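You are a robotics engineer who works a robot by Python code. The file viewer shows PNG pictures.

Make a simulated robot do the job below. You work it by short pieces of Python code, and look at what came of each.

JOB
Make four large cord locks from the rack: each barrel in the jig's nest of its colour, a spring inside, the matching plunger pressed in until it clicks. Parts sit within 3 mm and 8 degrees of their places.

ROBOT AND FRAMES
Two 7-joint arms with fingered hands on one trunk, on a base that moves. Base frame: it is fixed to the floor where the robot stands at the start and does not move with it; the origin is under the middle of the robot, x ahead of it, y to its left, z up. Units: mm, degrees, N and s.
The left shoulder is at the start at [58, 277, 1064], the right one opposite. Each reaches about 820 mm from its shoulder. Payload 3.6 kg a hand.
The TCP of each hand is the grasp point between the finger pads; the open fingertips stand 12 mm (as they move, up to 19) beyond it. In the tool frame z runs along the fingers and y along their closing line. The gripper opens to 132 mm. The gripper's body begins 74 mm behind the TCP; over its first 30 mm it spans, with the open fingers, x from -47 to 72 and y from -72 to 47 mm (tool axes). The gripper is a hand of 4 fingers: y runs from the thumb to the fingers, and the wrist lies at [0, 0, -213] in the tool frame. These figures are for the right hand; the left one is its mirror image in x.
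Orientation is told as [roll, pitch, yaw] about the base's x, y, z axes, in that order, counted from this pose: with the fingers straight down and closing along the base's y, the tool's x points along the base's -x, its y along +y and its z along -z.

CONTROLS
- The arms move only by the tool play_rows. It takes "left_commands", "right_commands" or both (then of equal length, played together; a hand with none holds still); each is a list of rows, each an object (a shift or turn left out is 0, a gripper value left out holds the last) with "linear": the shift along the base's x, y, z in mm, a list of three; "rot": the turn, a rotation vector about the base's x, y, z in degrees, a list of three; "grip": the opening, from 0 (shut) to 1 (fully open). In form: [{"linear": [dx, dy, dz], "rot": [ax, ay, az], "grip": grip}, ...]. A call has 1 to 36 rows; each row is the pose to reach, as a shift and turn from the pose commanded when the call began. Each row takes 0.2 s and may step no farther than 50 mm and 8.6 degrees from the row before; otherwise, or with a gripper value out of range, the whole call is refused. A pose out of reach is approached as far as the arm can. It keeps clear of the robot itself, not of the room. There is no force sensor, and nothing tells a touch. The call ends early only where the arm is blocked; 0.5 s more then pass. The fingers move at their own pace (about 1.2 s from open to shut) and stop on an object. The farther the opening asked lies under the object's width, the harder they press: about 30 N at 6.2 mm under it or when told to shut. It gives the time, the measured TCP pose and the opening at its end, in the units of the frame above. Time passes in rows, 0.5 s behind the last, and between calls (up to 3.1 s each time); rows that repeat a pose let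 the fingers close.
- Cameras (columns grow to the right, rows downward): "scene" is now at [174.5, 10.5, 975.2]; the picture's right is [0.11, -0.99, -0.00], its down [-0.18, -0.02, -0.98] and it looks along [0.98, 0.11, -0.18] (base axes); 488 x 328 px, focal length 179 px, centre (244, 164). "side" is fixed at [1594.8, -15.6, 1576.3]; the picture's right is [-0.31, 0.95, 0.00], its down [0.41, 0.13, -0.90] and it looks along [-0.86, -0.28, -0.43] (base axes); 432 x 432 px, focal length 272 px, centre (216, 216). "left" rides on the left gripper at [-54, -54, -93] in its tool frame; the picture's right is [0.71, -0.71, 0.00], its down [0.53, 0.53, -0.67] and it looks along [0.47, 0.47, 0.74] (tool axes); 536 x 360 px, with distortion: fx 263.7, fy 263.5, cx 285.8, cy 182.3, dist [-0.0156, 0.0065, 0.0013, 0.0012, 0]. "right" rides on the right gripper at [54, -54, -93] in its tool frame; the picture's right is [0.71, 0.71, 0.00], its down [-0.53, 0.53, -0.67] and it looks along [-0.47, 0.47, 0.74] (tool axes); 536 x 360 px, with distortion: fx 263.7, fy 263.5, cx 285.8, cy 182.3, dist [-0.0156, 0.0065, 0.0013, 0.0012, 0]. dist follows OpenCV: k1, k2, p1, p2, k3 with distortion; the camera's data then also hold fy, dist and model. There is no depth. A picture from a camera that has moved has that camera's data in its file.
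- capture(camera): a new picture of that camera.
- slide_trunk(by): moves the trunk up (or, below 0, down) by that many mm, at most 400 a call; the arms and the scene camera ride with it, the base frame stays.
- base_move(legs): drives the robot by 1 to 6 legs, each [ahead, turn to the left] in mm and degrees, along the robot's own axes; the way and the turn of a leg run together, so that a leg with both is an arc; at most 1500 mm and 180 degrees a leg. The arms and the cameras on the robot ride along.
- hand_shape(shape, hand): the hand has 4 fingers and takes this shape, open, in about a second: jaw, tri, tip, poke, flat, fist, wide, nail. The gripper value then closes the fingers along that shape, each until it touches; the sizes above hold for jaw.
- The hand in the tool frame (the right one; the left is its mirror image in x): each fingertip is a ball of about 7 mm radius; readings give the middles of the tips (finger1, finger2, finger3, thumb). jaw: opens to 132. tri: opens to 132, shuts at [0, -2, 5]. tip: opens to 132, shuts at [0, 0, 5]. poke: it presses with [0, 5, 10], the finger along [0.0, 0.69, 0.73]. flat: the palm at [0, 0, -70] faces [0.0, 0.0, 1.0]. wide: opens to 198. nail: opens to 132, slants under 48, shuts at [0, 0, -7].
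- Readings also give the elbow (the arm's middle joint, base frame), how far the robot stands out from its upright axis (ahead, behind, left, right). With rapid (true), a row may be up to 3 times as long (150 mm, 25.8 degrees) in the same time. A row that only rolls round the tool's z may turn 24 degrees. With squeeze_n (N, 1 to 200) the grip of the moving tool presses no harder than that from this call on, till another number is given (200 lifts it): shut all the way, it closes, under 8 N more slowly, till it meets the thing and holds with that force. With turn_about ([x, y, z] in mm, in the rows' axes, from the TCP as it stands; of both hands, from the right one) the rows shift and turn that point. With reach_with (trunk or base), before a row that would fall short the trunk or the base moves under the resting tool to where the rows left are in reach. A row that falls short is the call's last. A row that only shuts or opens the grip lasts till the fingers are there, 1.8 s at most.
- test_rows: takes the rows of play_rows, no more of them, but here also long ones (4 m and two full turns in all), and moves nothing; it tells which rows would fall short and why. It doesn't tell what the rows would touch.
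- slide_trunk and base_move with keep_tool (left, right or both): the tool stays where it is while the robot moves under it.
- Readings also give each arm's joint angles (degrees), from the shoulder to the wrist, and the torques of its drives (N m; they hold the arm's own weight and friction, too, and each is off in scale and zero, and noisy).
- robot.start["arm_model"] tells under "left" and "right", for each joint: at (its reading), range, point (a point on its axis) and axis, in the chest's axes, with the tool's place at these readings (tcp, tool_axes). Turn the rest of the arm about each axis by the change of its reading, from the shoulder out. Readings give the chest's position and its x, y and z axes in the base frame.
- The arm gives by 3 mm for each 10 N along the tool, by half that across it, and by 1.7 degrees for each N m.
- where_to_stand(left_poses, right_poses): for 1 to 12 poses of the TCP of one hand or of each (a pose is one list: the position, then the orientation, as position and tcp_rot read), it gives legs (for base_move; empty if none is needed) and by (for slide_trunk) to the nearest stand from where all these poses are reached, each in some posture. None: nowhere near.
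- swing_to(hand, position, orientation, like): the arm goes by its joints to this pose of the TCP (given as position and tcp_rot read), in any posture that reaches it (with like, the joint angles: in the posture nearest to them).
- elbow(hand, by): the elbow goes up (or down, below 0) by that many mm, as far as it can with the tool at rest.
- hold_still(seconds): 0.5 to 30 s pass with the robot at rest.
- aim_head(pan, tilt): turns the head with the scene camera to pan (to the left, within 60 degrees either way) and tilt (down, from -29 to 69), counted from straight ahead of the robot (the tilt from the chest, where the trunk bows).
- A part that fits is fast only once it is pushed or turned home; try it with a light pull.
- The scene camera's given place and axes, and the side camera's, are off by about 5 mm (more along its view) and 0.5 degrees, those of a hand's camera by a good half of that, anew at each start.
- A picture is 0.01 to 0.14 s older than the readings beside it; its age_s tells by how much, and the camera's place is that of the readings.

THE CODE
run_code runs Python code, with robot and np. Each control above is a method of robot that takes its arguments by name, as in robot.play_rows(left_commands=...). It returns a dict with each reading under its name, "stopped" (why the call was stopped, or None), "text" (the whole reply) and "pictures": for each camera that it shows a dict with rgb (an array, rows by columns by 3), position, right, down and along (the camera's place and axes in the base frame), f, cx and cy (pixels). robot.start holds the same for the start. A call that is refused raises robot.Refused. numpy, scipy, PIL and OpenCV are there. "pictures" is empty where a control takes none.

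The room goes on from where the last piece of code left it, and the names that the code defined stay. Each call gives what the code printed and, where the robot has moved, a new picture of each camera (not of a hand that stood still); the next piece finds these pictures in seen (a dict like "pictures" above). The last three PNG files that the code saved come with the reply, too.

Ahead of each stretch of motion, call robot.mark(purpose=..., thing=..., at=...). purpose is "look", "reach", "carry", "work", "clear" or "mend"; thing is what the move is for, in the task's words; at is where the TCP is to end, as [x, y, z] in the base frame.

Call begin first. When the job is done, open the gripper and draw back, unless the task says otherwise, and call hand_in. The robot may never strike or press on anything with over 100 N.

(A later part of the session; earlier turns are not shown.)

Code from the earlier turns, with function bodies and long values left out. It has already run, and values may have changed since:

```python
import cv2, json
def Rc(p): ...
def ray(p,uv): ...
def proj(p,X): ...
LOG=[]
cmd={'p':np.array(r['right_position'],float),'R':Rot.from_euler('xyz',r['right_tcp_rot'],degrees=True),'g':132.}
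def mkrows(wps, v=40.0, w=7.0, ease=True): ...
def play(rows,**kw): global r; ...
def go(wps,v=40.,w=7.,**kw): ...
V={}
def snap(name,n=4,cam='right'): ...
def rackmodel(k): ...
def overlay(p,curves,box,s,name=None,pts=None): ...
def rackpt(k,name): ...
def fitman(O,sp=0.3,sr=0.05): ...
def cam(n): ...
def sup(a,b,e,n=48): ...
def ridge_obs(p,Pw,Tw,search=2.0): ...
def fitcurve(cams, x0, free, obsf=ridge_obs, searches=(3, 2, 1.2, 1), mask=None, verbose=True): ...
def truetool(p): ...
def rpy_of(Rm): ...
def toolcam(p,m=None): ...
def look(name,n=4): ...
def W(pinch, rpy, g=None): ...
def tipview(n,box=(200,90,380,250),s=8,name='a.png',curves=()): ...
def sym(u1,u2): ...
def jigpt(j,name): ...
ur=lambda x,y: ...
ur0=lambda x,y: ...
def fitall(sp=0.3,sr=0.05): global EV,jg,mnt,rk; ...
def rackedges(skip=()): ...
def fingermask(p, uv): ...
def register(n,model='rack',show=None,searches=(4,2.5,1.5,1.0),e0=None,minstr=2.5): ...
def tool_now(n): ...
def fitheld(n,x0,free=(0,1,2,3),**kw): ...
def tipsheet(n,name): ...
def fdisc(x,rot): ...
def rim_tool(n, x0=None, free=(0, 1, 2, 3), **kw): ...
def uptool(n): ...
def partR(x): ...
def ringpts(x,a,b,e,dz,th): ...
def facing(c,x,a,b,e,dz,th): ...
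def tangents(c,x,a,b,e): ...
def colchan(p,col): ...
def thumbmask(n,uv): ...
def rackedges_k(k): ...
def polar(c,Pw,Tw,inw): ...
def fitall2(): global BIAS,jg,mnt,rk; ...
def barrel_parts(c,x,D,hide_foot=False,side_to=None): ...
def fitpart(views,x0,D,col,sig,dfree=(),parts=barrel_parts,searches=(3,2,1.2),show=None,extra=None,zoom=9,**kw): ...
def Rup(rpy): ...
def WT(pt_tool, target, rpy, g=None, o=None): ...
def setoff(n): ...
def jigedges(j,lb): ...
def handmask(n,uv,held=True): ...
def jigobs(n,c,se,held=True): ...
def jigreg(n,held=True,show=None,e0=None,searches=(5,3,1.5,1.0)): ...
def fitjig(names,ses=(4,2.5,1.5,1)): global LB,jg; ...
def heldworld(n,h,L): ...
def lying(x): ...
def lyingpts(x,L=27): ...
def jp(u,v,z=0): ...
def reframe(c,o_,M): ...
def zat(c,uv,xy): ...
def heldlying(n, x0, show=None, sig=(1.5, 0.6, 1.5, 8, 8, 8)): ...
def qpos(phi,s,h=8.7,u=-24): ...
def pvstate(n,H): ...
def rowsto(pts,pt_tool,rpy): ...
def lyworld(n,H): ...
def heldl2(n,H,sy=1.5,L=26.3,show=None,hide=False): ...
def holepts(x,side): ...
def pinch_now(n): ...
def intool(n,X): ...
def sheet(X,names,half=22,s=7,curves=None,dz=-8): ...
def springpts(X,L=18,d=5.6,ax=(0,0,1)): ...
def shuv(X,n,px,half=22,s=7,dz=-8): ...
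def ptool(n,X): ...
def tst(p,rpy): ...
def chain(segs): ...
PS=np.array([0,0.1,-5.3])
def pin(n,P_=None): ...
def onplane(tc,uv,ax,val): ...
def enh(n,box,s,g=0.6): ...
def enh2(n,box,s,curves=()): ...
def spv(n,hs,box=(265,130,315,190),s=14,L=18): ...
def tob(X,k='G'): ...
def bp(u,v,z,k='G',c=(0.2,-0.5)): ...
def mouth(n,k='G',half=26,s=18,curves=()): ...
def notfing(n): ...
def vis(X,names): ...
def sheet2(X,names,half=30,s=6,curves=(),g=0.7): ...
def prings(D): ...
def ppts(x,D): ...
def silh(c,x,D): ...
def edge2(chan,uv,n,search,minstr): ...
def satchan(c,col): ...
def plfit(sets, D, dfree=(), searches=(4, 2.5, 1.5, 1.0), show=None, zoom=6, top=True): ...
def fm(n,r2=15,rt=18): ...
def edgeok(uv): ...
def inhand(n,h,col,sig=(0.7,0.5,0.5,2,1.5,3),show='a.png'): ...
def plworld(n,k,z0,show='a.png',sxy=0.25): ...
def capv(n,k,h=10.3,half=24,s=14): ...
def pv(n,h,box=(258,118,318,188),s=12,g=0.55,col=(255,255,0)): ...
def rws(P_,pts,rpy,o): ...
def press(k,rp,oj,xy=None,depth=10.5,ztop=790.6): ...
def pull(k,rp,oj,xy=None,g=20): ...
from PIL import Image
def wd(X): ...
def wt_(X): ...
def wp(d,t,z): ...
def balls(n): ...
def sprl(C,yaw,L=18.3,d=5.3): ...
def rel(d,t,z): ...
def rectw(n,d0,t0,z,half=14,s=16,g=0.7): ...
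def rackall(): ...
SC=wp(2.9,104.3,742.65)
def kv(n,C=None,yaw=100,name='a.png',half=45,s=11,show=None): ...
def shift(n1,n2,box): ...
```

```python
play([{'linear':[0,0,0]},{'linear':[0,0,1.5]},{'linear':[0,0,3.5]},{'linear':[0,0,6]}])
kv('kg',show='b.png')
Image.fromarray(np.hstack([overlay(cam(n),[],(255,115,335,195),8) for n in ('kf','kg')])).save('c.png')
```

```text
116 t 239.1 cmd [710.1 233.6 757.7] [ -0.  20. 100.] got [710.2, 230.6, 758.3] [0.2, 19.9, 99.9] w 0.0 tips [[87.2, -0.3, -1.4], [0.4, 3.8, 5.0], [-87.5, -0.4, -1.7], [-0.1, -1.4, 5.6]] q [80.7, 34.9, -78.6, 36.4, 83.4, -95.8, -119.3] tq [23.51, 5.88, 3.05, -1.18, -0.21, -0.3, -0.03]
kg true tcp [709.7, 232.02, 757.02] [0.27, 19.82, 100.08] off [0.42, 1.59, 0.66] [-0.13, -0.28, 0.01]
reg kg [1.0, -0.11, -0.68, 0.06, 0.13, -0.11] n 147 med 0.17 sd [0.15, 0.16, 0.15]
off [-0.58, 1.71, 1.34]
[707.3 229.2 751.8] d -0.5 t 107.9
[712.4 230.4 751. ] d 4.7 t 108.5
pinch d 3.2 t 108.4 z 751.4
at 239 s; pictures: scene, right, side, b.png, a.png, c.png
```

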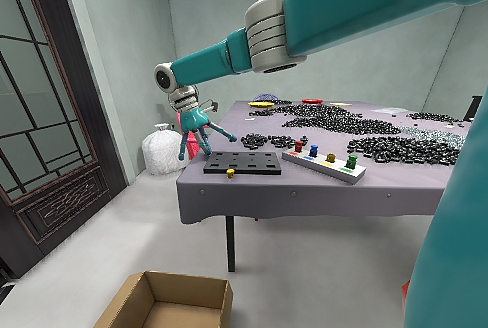

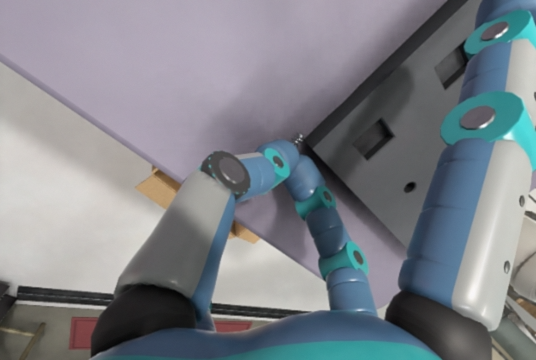

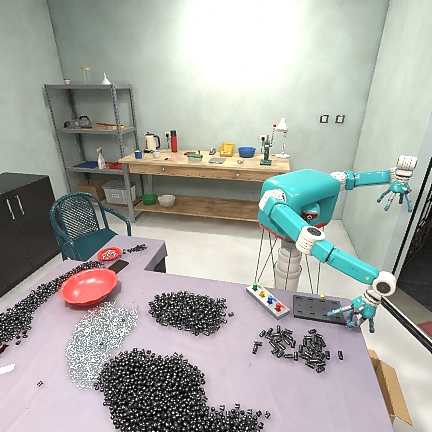

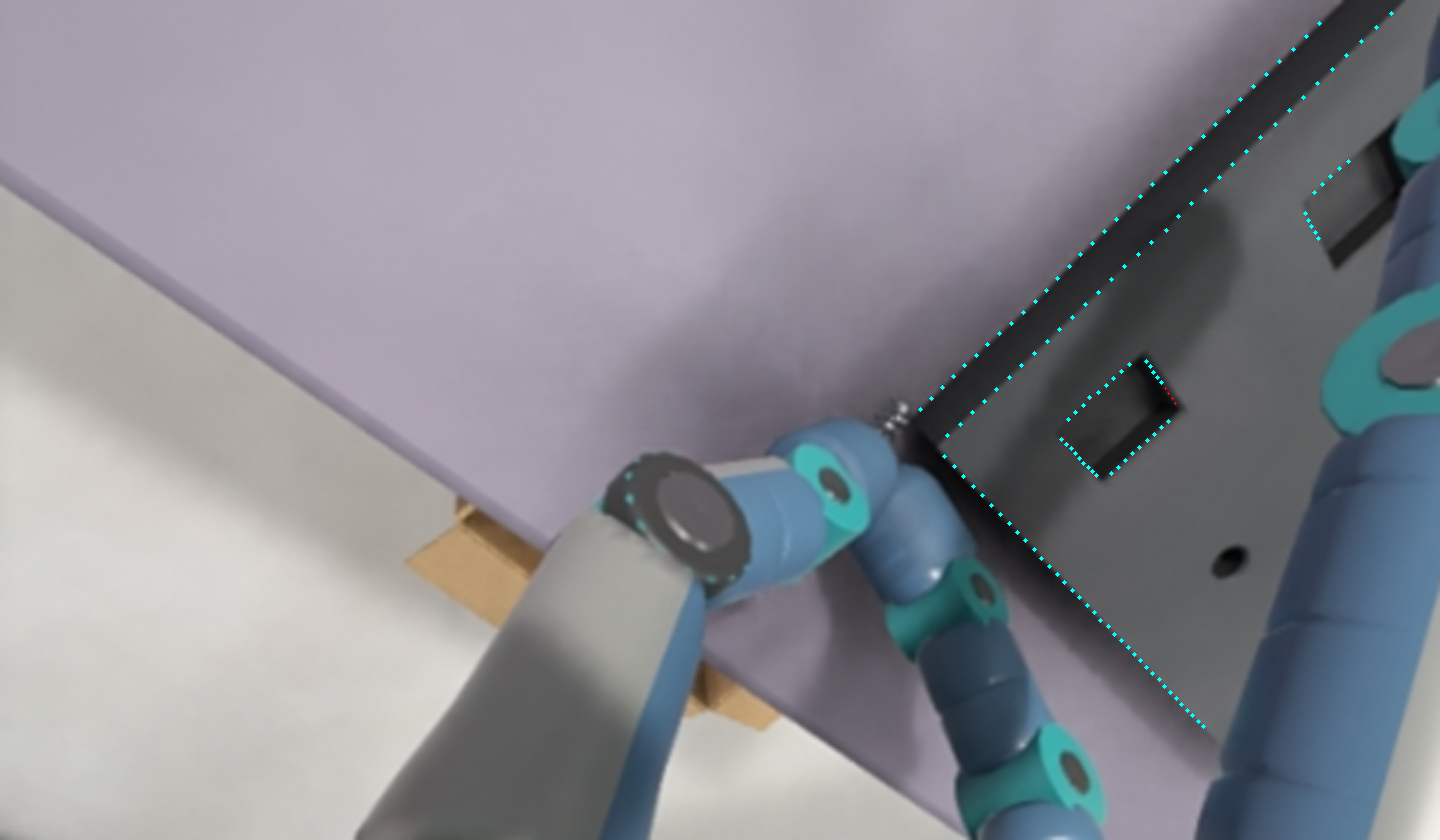

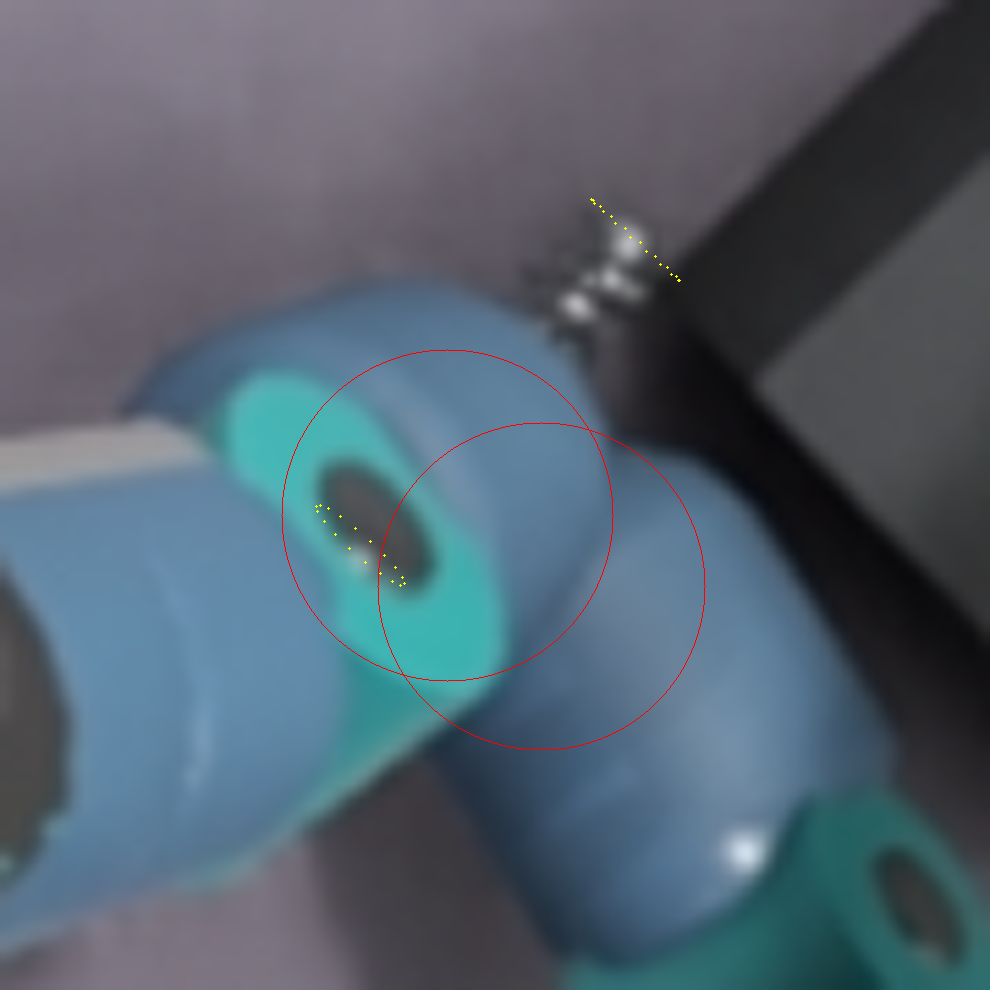

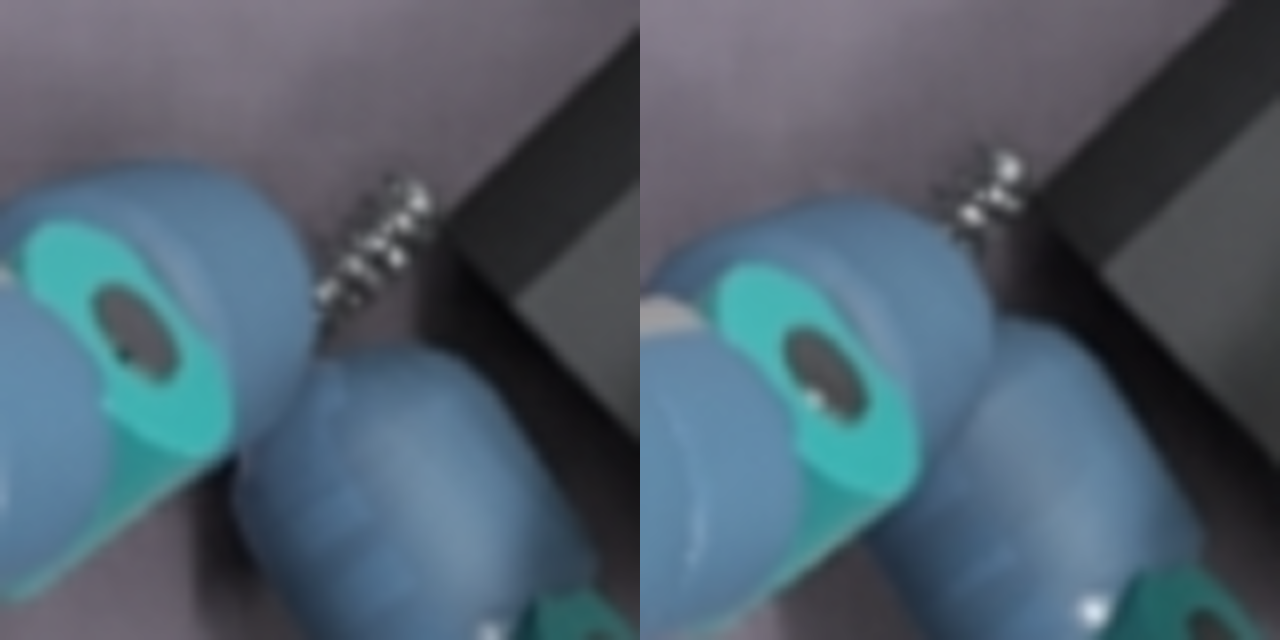

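```python
for i in [43,44,45,50,51,52,60,61,62,64,65,66,78,79,80,88,89,90,114,115,116]:
    l=LOG[i]; print(i,l['t'],l['right_gripper_width'],l['right_fingertips'])
for n in ['kd','ke','kf','kg']:
    for e0 in ([0,0,0,0,0,0],[0.8,-0.5,-0.5,0,0,0],[-1,-0.5,-2.5,0,0,0]):
        register(n,model=rackall,searches=(1.5,1.2,1,1),e0=e0); p=pin(n); print('   ',round(wd(p),1),round(wt_(p),1),round(p[2],1))
```

```text
43 86.8 14.1 [[94.8, -0.8, -8.4], [0.3, 13.9, 5.3], [-96.2, 0.1, -9.5], [0.1, -14.4, 5.1]]
44 88.1 0.0 [[93.1, -0.6, -6.4], [0.2, 8.9, 6.3], [-93.6, -0.1, -8.6], [-0.4, -6.9, 5.7]]
45 88.9 0.0 [[93.6, 0.3, -6.8], [0.2, 8.9, 6.3], [-92.5, 0.0, -6.9], [-0.4, -6.9, 5.7]]
50 99.8 14.6 [[95.8, 0.4, -9.1], [0.2, 13.4, 4.6], [-91.6, -0.2, -5.6], [0.1, -13.9, 5.2]]
51 101.2 2.6 [[92.4, 0.1, -5.6], [0.2, 8.3, 5.7], [-91.7, 0.3, -5.1], [0.7, -7.7, 4.8]]
52 105.3 2.6 [[90.3, 0.0, -4.3], [0.2, 8.3, 5.7], [-88.5, -0.5, -3.1], [0.7, -7.7, 4.8]]
60 117.8 13.6 [[96.6, -0.4, -9.2], [-0.4, 13.3, 4.9], [-96.0, -0.1, -9.3], [0.0, -13.0, 5.0]]
61 118.7 5.7 [[96.6, -0.4, -9.2], [0.4, 7.6, 5.7], [-96.0, -0.1, -9.3], [-0.2, -11.3, 5.1]]
62 119.6 2.2 [[89.2, 0.1, -3.2], [-0.4, 3.2, 3.4], [-89.7, -0.2, -3.8], [0.2, -9.0, 5.6]]
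64 123.6 21.9 [[91.2, 0.1, -5.1], [0.4, 17.0, 4.5], [-92.1, 0.6, -5.1], [0.2, -17.5, 4.9]]
65 124.9 11.9 [[88.9, 0.0, -2.3], [-0.5, 13.0, 5.4], [-88.8, 0.5, -3.4], [0.0, -12.6, 4.8]]
66 127.9 11.9 [[86.6, 0.1, -2.1], [-0.5, 13.0, 5.4], [-86.8, -0.1, -2.4], [0.0, -12.6, 4.8]]
78 149.8 20.9 [[96.3, 0.8, -10.1], [0.0, 16.6, 6.0], [-95.7, 0.2, -10.1], [0.3, -17.0, 5.1]]
79 150.9 11.6 [[91.6, -0.2, -5.8], [0.6, 11.7, 7.1], [-91.4, -0.3, -5.2], [0.6, -13.1, 4.6]]
80 154.3 11.4 [[87.2, 0.3, -2.3], [0.6, 11.7, 7.1], [-85.9, -0.5, -2.8], [0.6, -13.1, 4.6]]
88 173.8 22.4 [[96.0, 0.2, -9.7], [0.1, 17.8, 5.5], [-96.0, -0.1, -9.2], [0.2, -17.7, 4.9]]
89 175.3 14.6 [[89.1, 0.2, -3.9], [-0.8, 14.5, 6.2], [-89.0, 0.2, -4.3], [-0.3, -13.2, 5.6]]
90 179.4 14.8 [[86.4, 0.1, -1.4], [0.1, 14.5, 4.4], [-85.4, 0.8, -1.7], [-0.3, -13.2, 5.6]]
114 237.0 15.0 [[96.0, -0.2, -9.4], [-0.4, 13.8, 4.8], [-96.4, -0.1, -9.1], [0.0, -13.0, 5.1]]
115 237.7 1.7 [[96.0, -0.2, -9.4], [0.4, 8.3, 5.1], [-96.4, -0.1, -9.1], [-0.3, -6.6, 4.9]]
116 239.1 0.0 [[87.2, -0.3, -1.4], [0.4, 3.8, 5.0], [-87.5, -0.4, -1.7], [-0.1, -1.4, 5.6]]
reg kd [0.77, -1.3, -1.34, 0.09, 0.12, -0.1] n 151 med 0.16 sd [0.15, 0.17, 0.16]
    2.9 106.8 753.4
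reg kd [0.77, -1.3, -1.34, 0.09, 0.12, -0.1] n 151 med 0.16 sd [0.15, 0.17, 0.16]
    2.9 106.8 753.4
reg kd [-0.57, -1.25, -3.49, 0.05, 0.02, -0.08] n 131 med 0.11 sd [0.16, 0.17, 0.18]
    1.6 107.0 751.2
reg ke [0.28, -0.44, -0.33, 0.03, 0.13, -0.14] n 134 med 0.18 sd [0.17, 0.17, 0.19]
    4.9 109.0 747.1
reg ke [0.28, -0.44, -0.33, 0.03, 0.13, -0.14] n 134 med 0.18 sd [0.17, 0.17, 0.19]
    4.9 109.0 747.1
reg ke [-1.37, -0.56, -2.83, 0.06, 0.04, -0.09] n 118 med 0.11 sd [0.16, 0.17, 0.18]
    3.2 109.1 744.6
reg kf [0.39, -0.45, -0.45, 0.02, 0.13, -0.13] n 135 med 0.18 sd [0.16, 0.17, 0.18]
    4.9 109.4 747.3
reg kf [0.39, -0.45, -0.45, 0.02, 0.13, -0.13] n 135 med 0.18 sd [0.16, 0.17, 0.18]
    4.9 109.4 747.3
reg kf [-1.22, -0.59, -2.87, 0.05, 0.03, -0.09] n 118 med 0.11 sd [0.16, 0.17, 0.18]
    3.2 109.4 744.9
reg kg [1.0, -0.11, -0.68, 0.06, 0.13, -0.11] n 147 med 0.17 sd [0.15, 0.16, 0.15]
    3.2 108.4 751.4
reg kg [1.0, -0.11, -0.68, 0.06, 0.13, -0.11] n 147 med 0.17 sd [0.15, 0.16, 0.15]
    3.2 108.4 751.4
reg kg [1.0, -0.11, -0.68, 0.06, 0.13, -0.11] n 147 med 0.17 sd [0.15, 0.16, 0.15]
    3.2 108.4 751.4
at 239 s; pictures: none, as the robot has not moved
```

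```python
robot.mark(purpose='mend',thing='spring',at=[710,231,745])
rpS=[0,7,100]; oR=np.array([-0.3,1.0,1.2]); PN=np.array([0,0,7.0])
go([WT(PS,wp(2.6,109,762),[0,15,100],None,o=oR),WT(PS,wp(2.6,109.5,769),rpS,None,o=oR)],v=6,w=5)
r=robot.hand_shape(shape='nail',hand='right'); cmd['g']=132
rows=[{'grip':15.5/132}]+mkrows([WT(PN,wp(2.6,109.5,757),rpS,o=oR)],v=8)
play(rows,squeeze_n=20)
```

```text
117 t 240.7 cmd [709.9 232.8 775.5] [  0.   7. 100.] got [710.5, 232.3, 777.1] [0.1, 7.2, 100.2] w 0.0 tips [[88.2, -0.4, -3.1], [0.4, 3.8, 5.0], [-87.5, -0.4, -1.7], [-0.1, -1.4, 5.6]] q [77.6, 48.1, -72.3, 56.8, 86.1, -88.9, -112.6] tq [21.26, 6.11, 4.58, -0.49, -0.1, -0.16, -0.07]
118 t 245.9 cmd [710.1 231.3 751.3] [  0.   7. 100.] got [709.8, 230.4, 751.2] [0.0, 7.3, 100.0] w 15.5 tips [[93.0, 0.5, -6.0], [-0.1, 14.1, -6.8], [-90.7, 0.1, -5.4], [0.0, -13.6, -7.3]] q [76.3, 47.2, -74.5, 55.8, 86.6, -85.8, -112.8] tq [21.29, 6.54, 4.55, -0.48, -0.14, -0.25, 0.04]
at 246 s; pictures: scene, right, side
```

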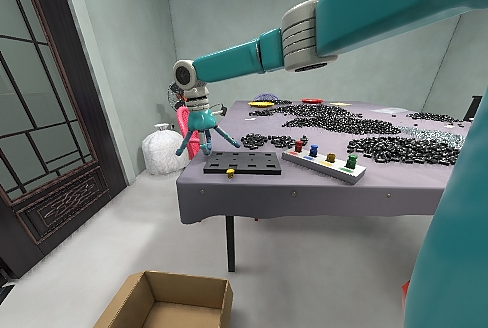

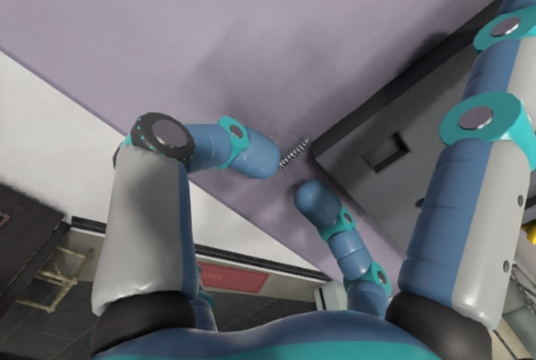

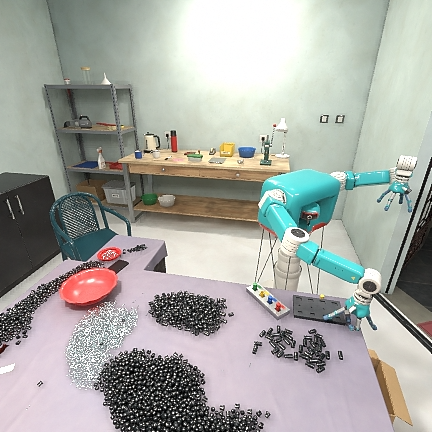

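```python
def kv(n,C=None,yaw=100,name='a.png',half=50,s=10,show=None,P_=None):
    look(n); register(n,model=rackall,searches=(2,1.5,1.2,1),show=show,e0=[0.6,-0.4,-0.5,0,0,0]); setoff(n)
    for b in balls(n): print(np.round(b,1),'d',round(wd(b),1),'t',round(wt_(b),1))
    p=pin(n,PN if P_ is None else P_); print('pinch d',round(wd(p),1),'t',round(wt_(p),1),'z',round(p[2],1))
    C=SC if C is None else C; u=proj(cam(n),C)[0].astype(int); x0=max(u[0]-half,0); y0=max(u[1]-half+10,0)
    tipview(n,(x0,y0,x0+2*half,y0+2*half),s,name=name,curves=[(sprl(C,yaw),(255,255,0))])
kv('kh',show='b.png')
```

```text
kh true tcp [708.69, 230.56, 751.08] [0.17, 7.13, 100.08] off [1.37, 0.75, 0.17] [0.15, -0.15, -0.06]
reg kh [1.77, 0.22, -0.74, -0.04, 0.14, -0.16] n 114 med 0.25 sd [0.15, 0.16, 0.19]
off [-0.4, 0.53, 0.91]
[726.  140.6 767.8] d 8.8 t 17.8
[696.4 229.2 757.1] d -11.3 t 109.1
[694.5 320.  744.4] d -3.7 t 199.5
[723.7 234.  757.5] d 16.3 t 111.0
pinch d 2.8 t 110.0 z 757.3
at 246 s; pictures: b.png, a.png
```

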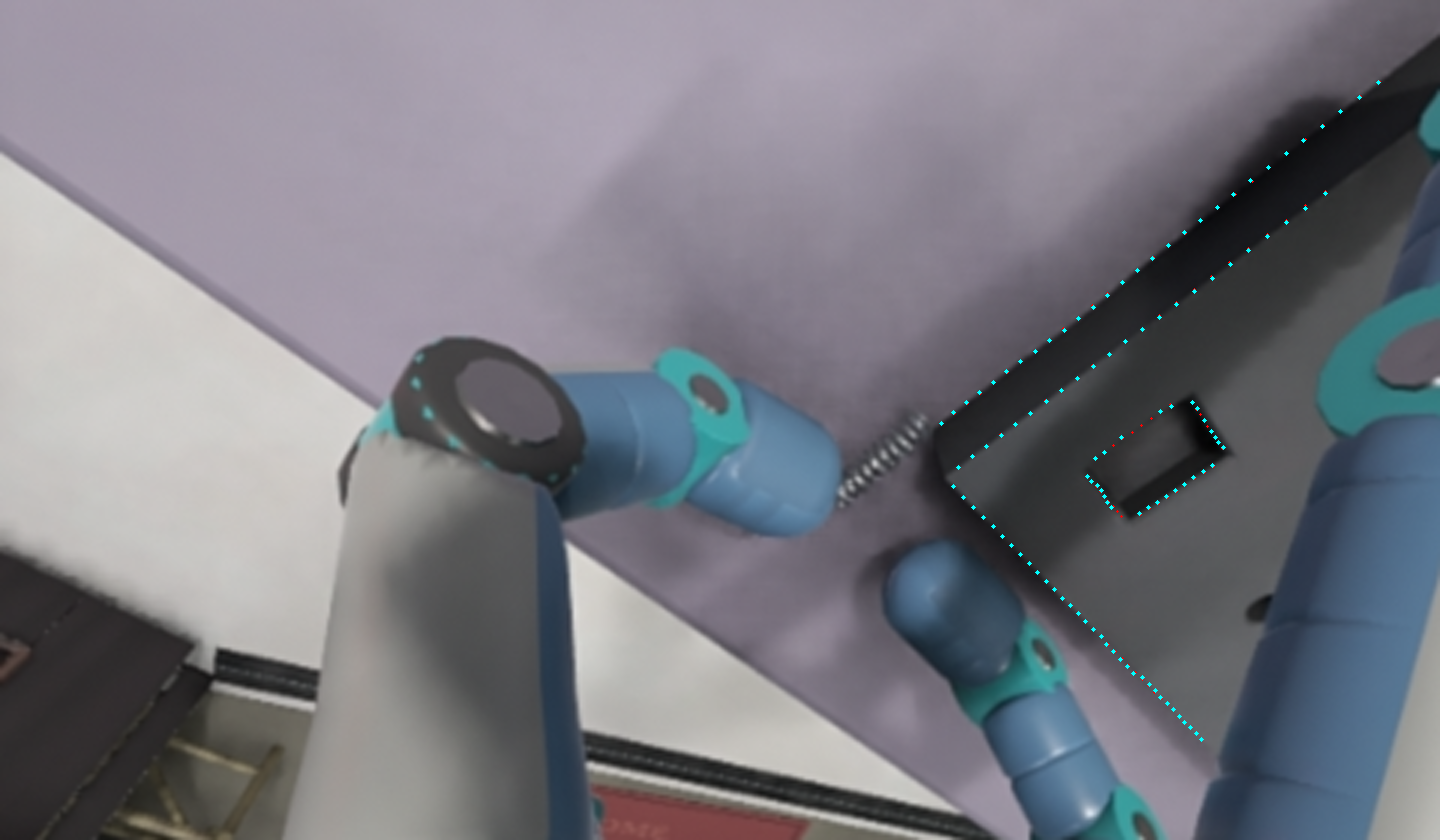

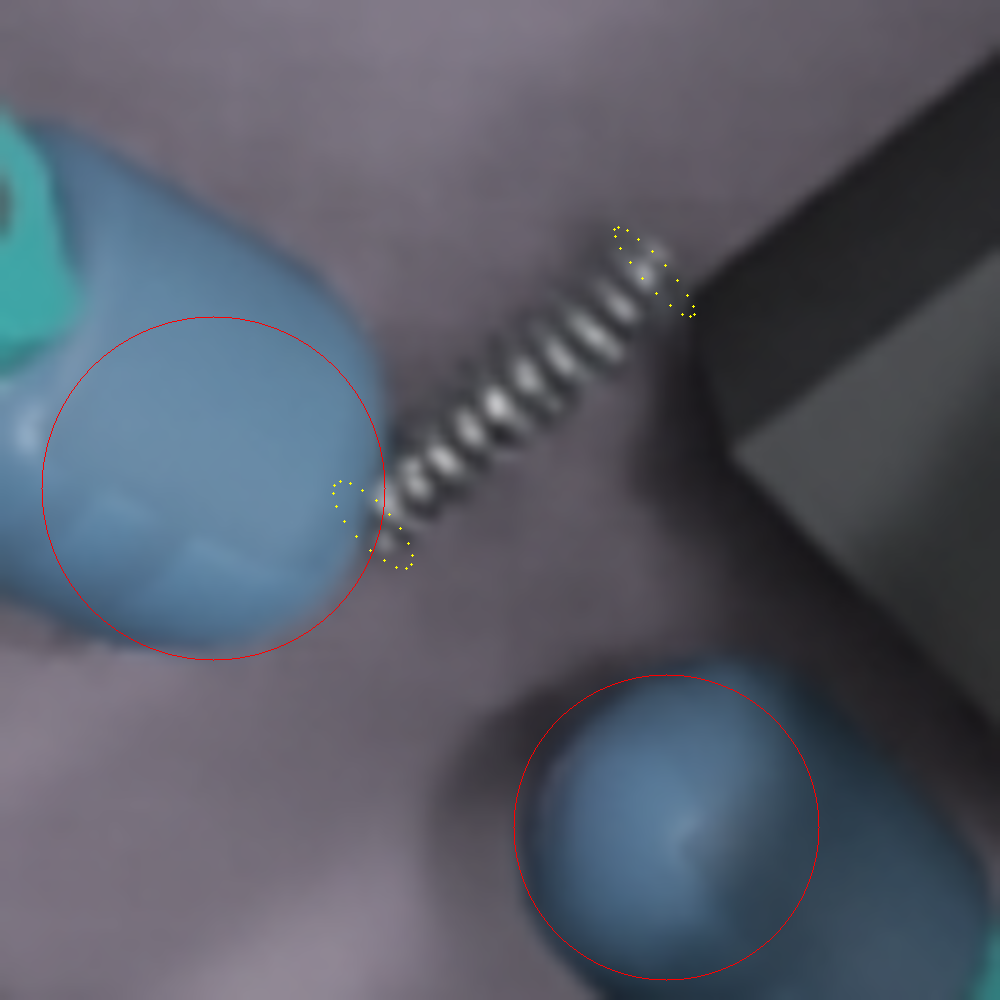

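```python
rows=[{'linear':rel(*a)} for a in [(-0.2,-0.4,-3),(-0.4,-0.8,-6.5),(-0.5,-1.0,-9),(-0.5,-1.0,-10.5)]]
play(rows); kv('ki')
print('thumb',shift('kh','ki',(215,110,282,180)),'f2',shift('kh','ki',(292,178,362,245)))
```

```text
119 t 246.9 cmd [709.7 230.3 740.8] [  0.   7. 100.] got [710.4, 229.4, 741.9] [0.1, 7.3, 100.0] w 15.5 tips [[93.0, 0.5, -6.0], [-0.1, 14.1, -6.8], [-90.7, 0.1, -5.4], [0.0, -13.6, -7.3]] q [75.3, 46.6, -74.5, 55.3, 86.2, -84.9, -113.0] tq [21.54, 5.81, 4.3, -0.01, -0.18, -0.06, 0.04]
ki true tcp [709.96, 229.66, 741.11] [0.17, 7.23, 100.01] off [-0.29, 0.6, -0.35] [0.25, -0.13, 0.02]
reg ki [0.13, -0.12, -1.0, 0.03, 0.07, 0.06] n 87 med 0.33 sd [0.15, 0.16, 0.2]
off [-0.42, 0.72, 0.65]
[725.5 139.3 757.8] d 8.2 t 16.6
[696.1 228.  746.9] d -11.8 t 107.9
[694.3 318.8 734.1] d -4.1 t 198.3
[723.3 232.8 747.3] d 15.8 t 109.8
pinch d 2.3 t 108.8 z 747.0
thumb (array([ 0. , -0.1], dtype=float32), 0.998) f2 (array([ 0.2, -0.1], dtype=float32), 0.987)
at 247 s; pictures: scene, right, side, a.png
```

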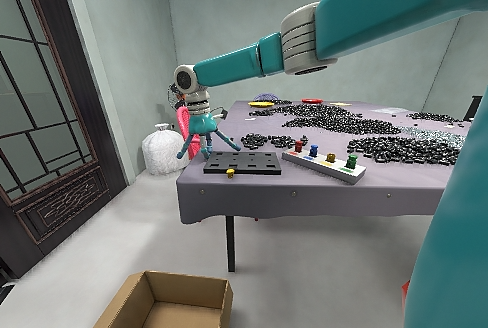

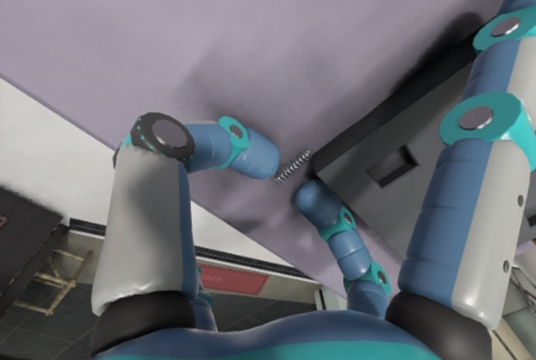

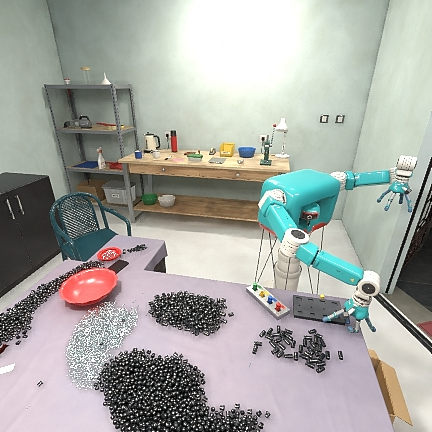

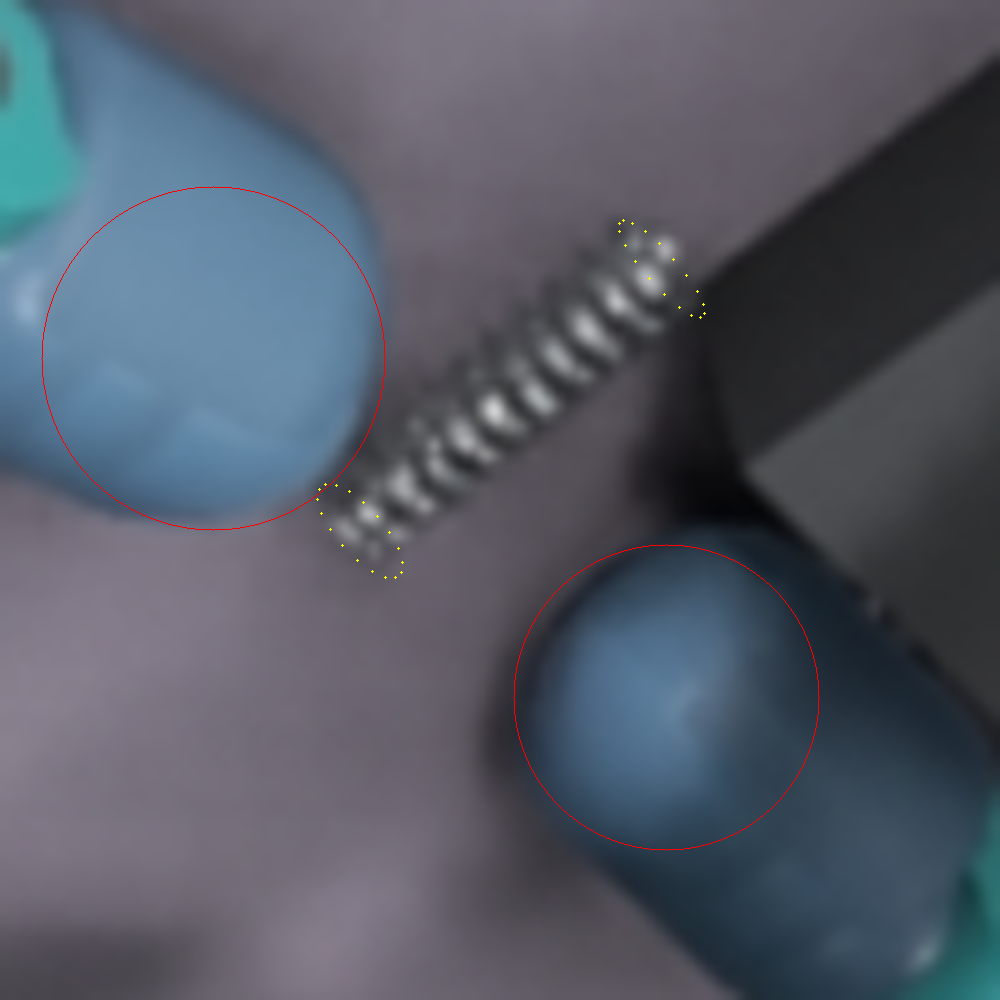

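```python
play([{'linear':rel(0,0,-1.2)},{'linear':rel(0,0,-2.2)}]); kv('kj')
print('thumb',shift('ki','kj',(215,110,282,180)),'f2',shift('ki','kj',(292,178,362,245)))
for n in ['kh','ki','kj']: print(np.round(truetool(V[n])[0],1), np.round(tool_now(n)[0],1))
```

```text
120 t 247.6 cmd [709.7 230.3 738.6] [  0.   7. 100.] got [709.0, 230.6, 739.9] [0.1, 7.1, 100.2] w 15.7 tips [[93.0, 0.5, -6.0], [-0.1, 14.1, -6.8], [-90.7, 0.1, -5.4], [0.0, -13.6, -7.3]] q [75.2, 46.4, -74.5, 55.0, 86.1, -84.7, -113.1] tq [19.2, 6.1, 3.76, -0.04, -0.05, -0.16, 0.06]
kj true tcp [709.69, 230.44, 737.91] [0.11, 7.13, 100.1] off [-0.02, -0.17, 0.64] [0.15, -0.08, -0.08]
reg kj [-1.3, 0.29, -1.55, 0.03, 0.04, 0.03] n 75 med 0.18 sd [0.14, 0.15, 0.17]
off [1.28, -0.47, 2.18]
[724.  140.5 753.9] d 6.8 t 17.9
[694.4 229.2 743.1] d -13.4 t 109.2
[692.4 320.  730.5] d -5.8 t 199.7
[721.6 234.  743.6] d 14.3 t 111.1
pinch d 0.7 t 110.1 z 743.3
thumb (array([0.2, 0.3], dtype=float32), 0.999) f2 (array([-0.2,  0.1], dtype=float32), 0.998)
[708.7 230.6 751.1] [710.5 230.8 750.3]
[710.  229.7 741.1] [710.1 229.5 740.1]
[709.7 230.4 737.9] [708.4 230.7 736.4]
at 248 s; pictures: scene, side, a.png
```

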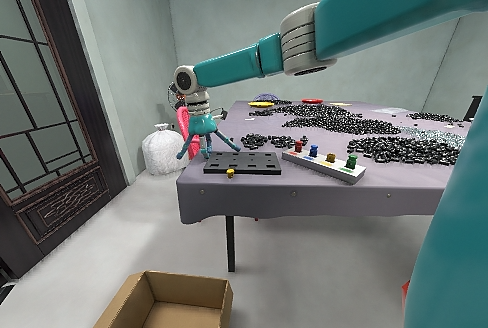

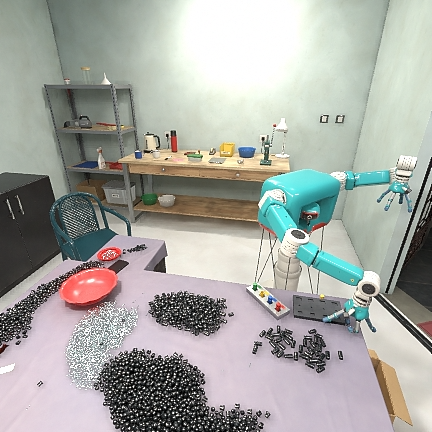

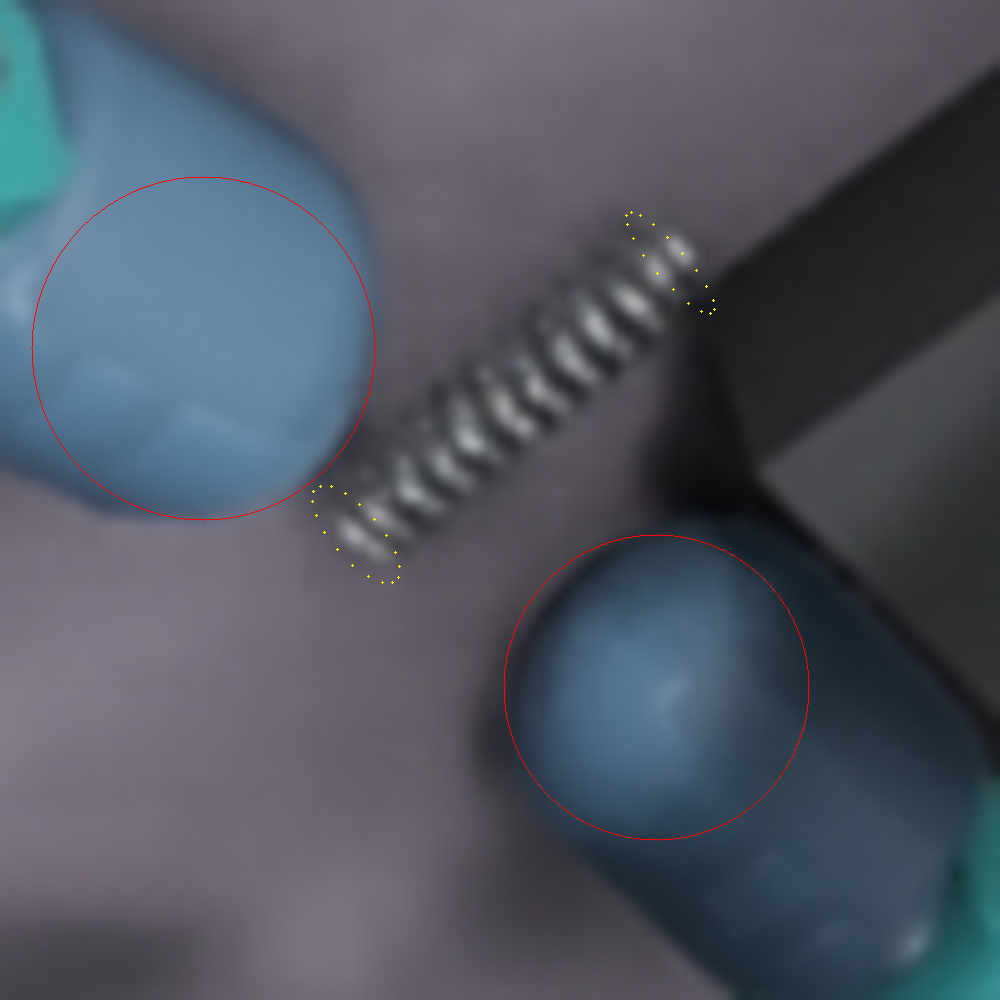

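```python
play([{'grip':0.0}]+[{'grip':0.0,'linear':[0,0,0]}]*3,squeeze_n=5)
kv('kk')
```

```text
121 t 248.9 cmd [709.7 230.3 738.6] [  0.   7. 100.] got [708.8, 230.2, 739.6] [0.1, 7.2, 100.1] w 0.9 tips [[89.3, -0.1, -2.5], [0.4, 7.3, -7.1], [-89.5, 0.1, -3.8], [0.3, -5.3, -7.4]] q [75.2, 46.4, -74.5, 55.1, 86.1, -84.7, -113.1] tq [19.78, 5.8, 3.63, -0.66, -0.02, -0.22, -0.06]
kk true tcp [709.56, 230.09, 737.51] [0.13, 7.16, 100.09] off [0.11, 0.18, 1.04] [0.18, -0.1, -0.07]
reg kk [-1.29, 0.21, -1.49, 0.05, 0.05, -0.01] n 79 med 0.21 sd [0.14, 0.15, 0.17]
off [1.4, -0.03, 2.53]
[723.8 143.4 749.6] d 7.0 t 20.8
[701.  229.5 743.1] d -6.7 t 108.8
[692.5 318.2 728.6] d -5.9 t 197.9
[713.4 231.8 743.4] d 5.8 t 109.9
pinch d 0.5 t 109.7 z 743.0
at 249 s; pictures: scene, right, side, a.png
```

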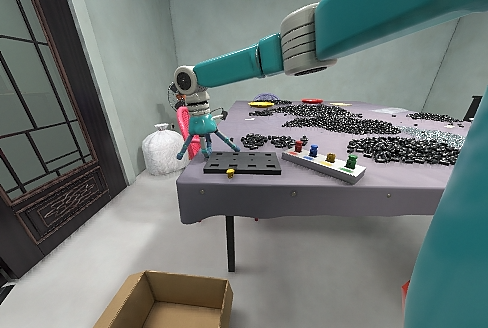

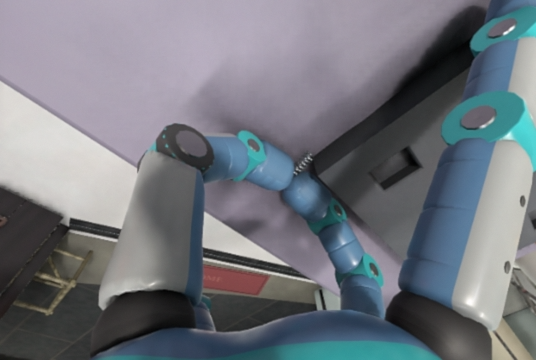

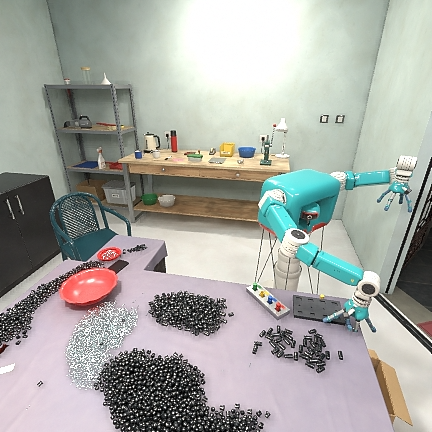

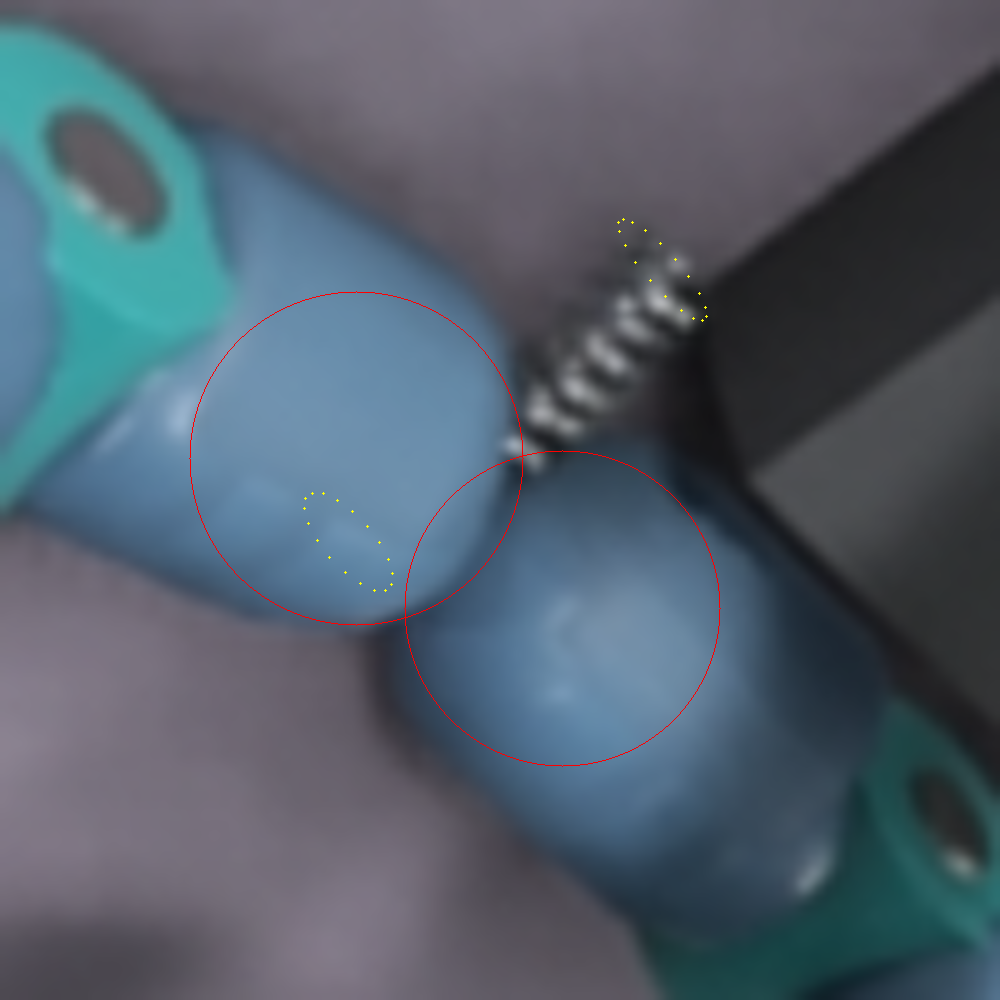

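```python
play([{'linear':[0,0,3]},{'linear':[0,0,9]},{'linear':[0,0,16]},{'linear':[0,0,20]}])
kv('kl',C=pin('kk',PN)+[0,0,22])
Image.fromarray(np.hstack([overlay(cam(n),[],(255,135,335,215),8) for n in ('kk','kl')])).save('c.png')
```

```text
122 t 250.1 cmd [709.7 230.3 758.6] [  0.   7. 100.] got [709.2, 229.4, 758.9] [0.2, 7.2, 100.1] w 0.0 tips [[84.0, 0.1, -1.3], [0.4, 7.3, -7.1], [-84.6, 0.5, -1.0], [0.3, -5.3, -7.4]] q [76.5, 48.0, -73.7, 57.1, 86.5, -86.8, -112.4] tq [22.11, 6.67, 4.53, -0.33, -0.13, -0.2, 0.04]
kl true tcp [708.13, 229.34, 758.38] [0.23, 7.2, 100.07] off [1.55, 0.92, 0.17] [0.23, -0.19, -0.04]
reg kl [0.79, 0.26, -2.11, 0.01, 0.09, -0.05] n 115 med 0.17 sd [0.15, 0.17, 0.2]
off [0.75, 0.66, 2.28]
[723.4 147.7 768.1] d 7.0 t 25.1
[701.7 228.8 763.4] d -6.1 t 108.1
[693.7 312.3 746.7] d -5.3 t 191.9
[714.1 231.2 763.6] d 6.4 t 109.1
pinch d 1.1 t 109.0 z 763.2
at 250 s; pictures: scene, right, side, a.png, c.png
```

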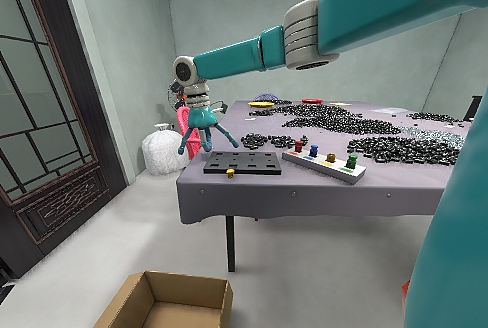

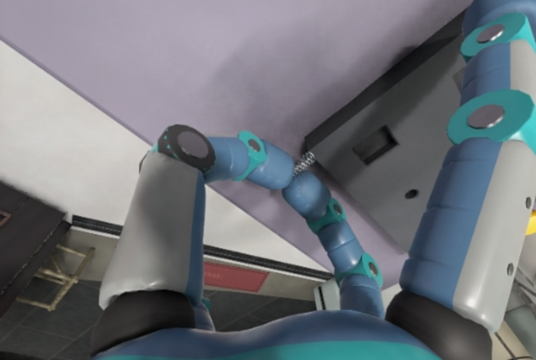

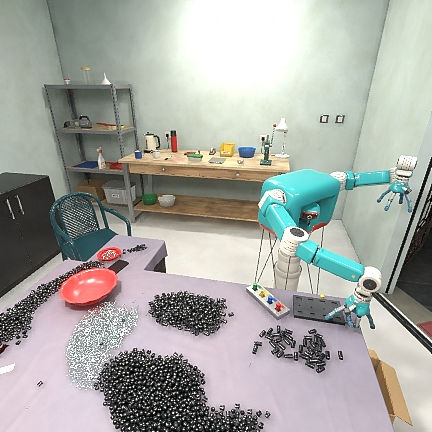

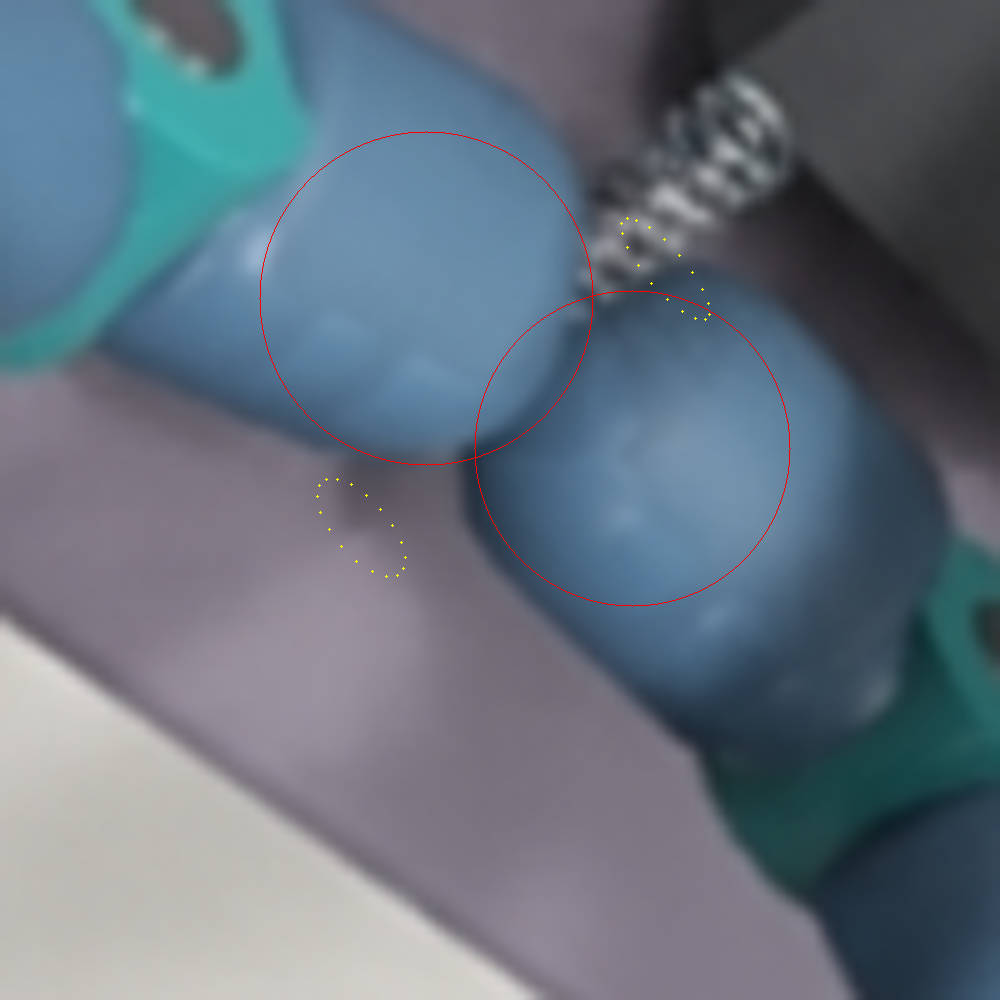

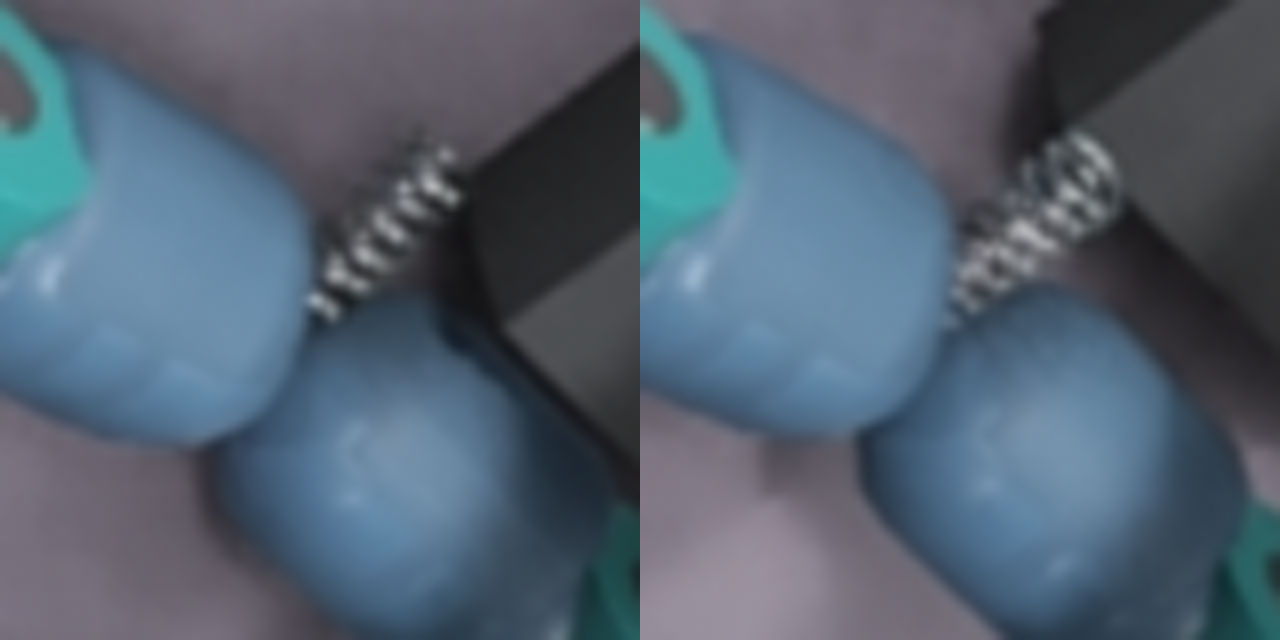

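```python
snap('kl2',10); V['kl2']['read']=V['kl']['read']
def ony(n,uv,y):
    o,v=ray(uptool(n),uv); return o+v*(y-o[1])/v[1]
def helix(E,ax,L=18.3,d=4.8,n=11,ph=0):
    ax=np.array(ax,float); ax/=np.linalg.norm(ax); b=np.cross(ax,[0,1,0]); b/=np.linalg.norm(b); c=np.cross(ax,b); th=np.linspace(0,2*np.pi,24,endpoint=False)
    ring=d/2*(np.cos(th)[:,None]*b+np.sin(th)[:,None]*c); return np.vstack([E+ring,E-ax*L+ring,E-np.linspace(0,L,20)[:,None]*ax])
box=(280,143,325,188); s=22
im=overlay(uptool('kl2'),[],box,s); im2=overlay(uptool('kk'),[],box,s)
for I in (im,im2):
    for gx in range(box[0],box[2],5):
        for gy in range(box[1]+2,box[3],5): cv2.circle(I,((gx-box[0])*s,(gy-box[1])*s),2,(255,255,0),-1)
Image.fromarray(np.hstack([im2,im])).save('a.png')
tc=uptool('kl2'); print(tc['position'])
```

```text
[-52.2 -53.4  91.8]
at 250 s; pictures: a.png
```

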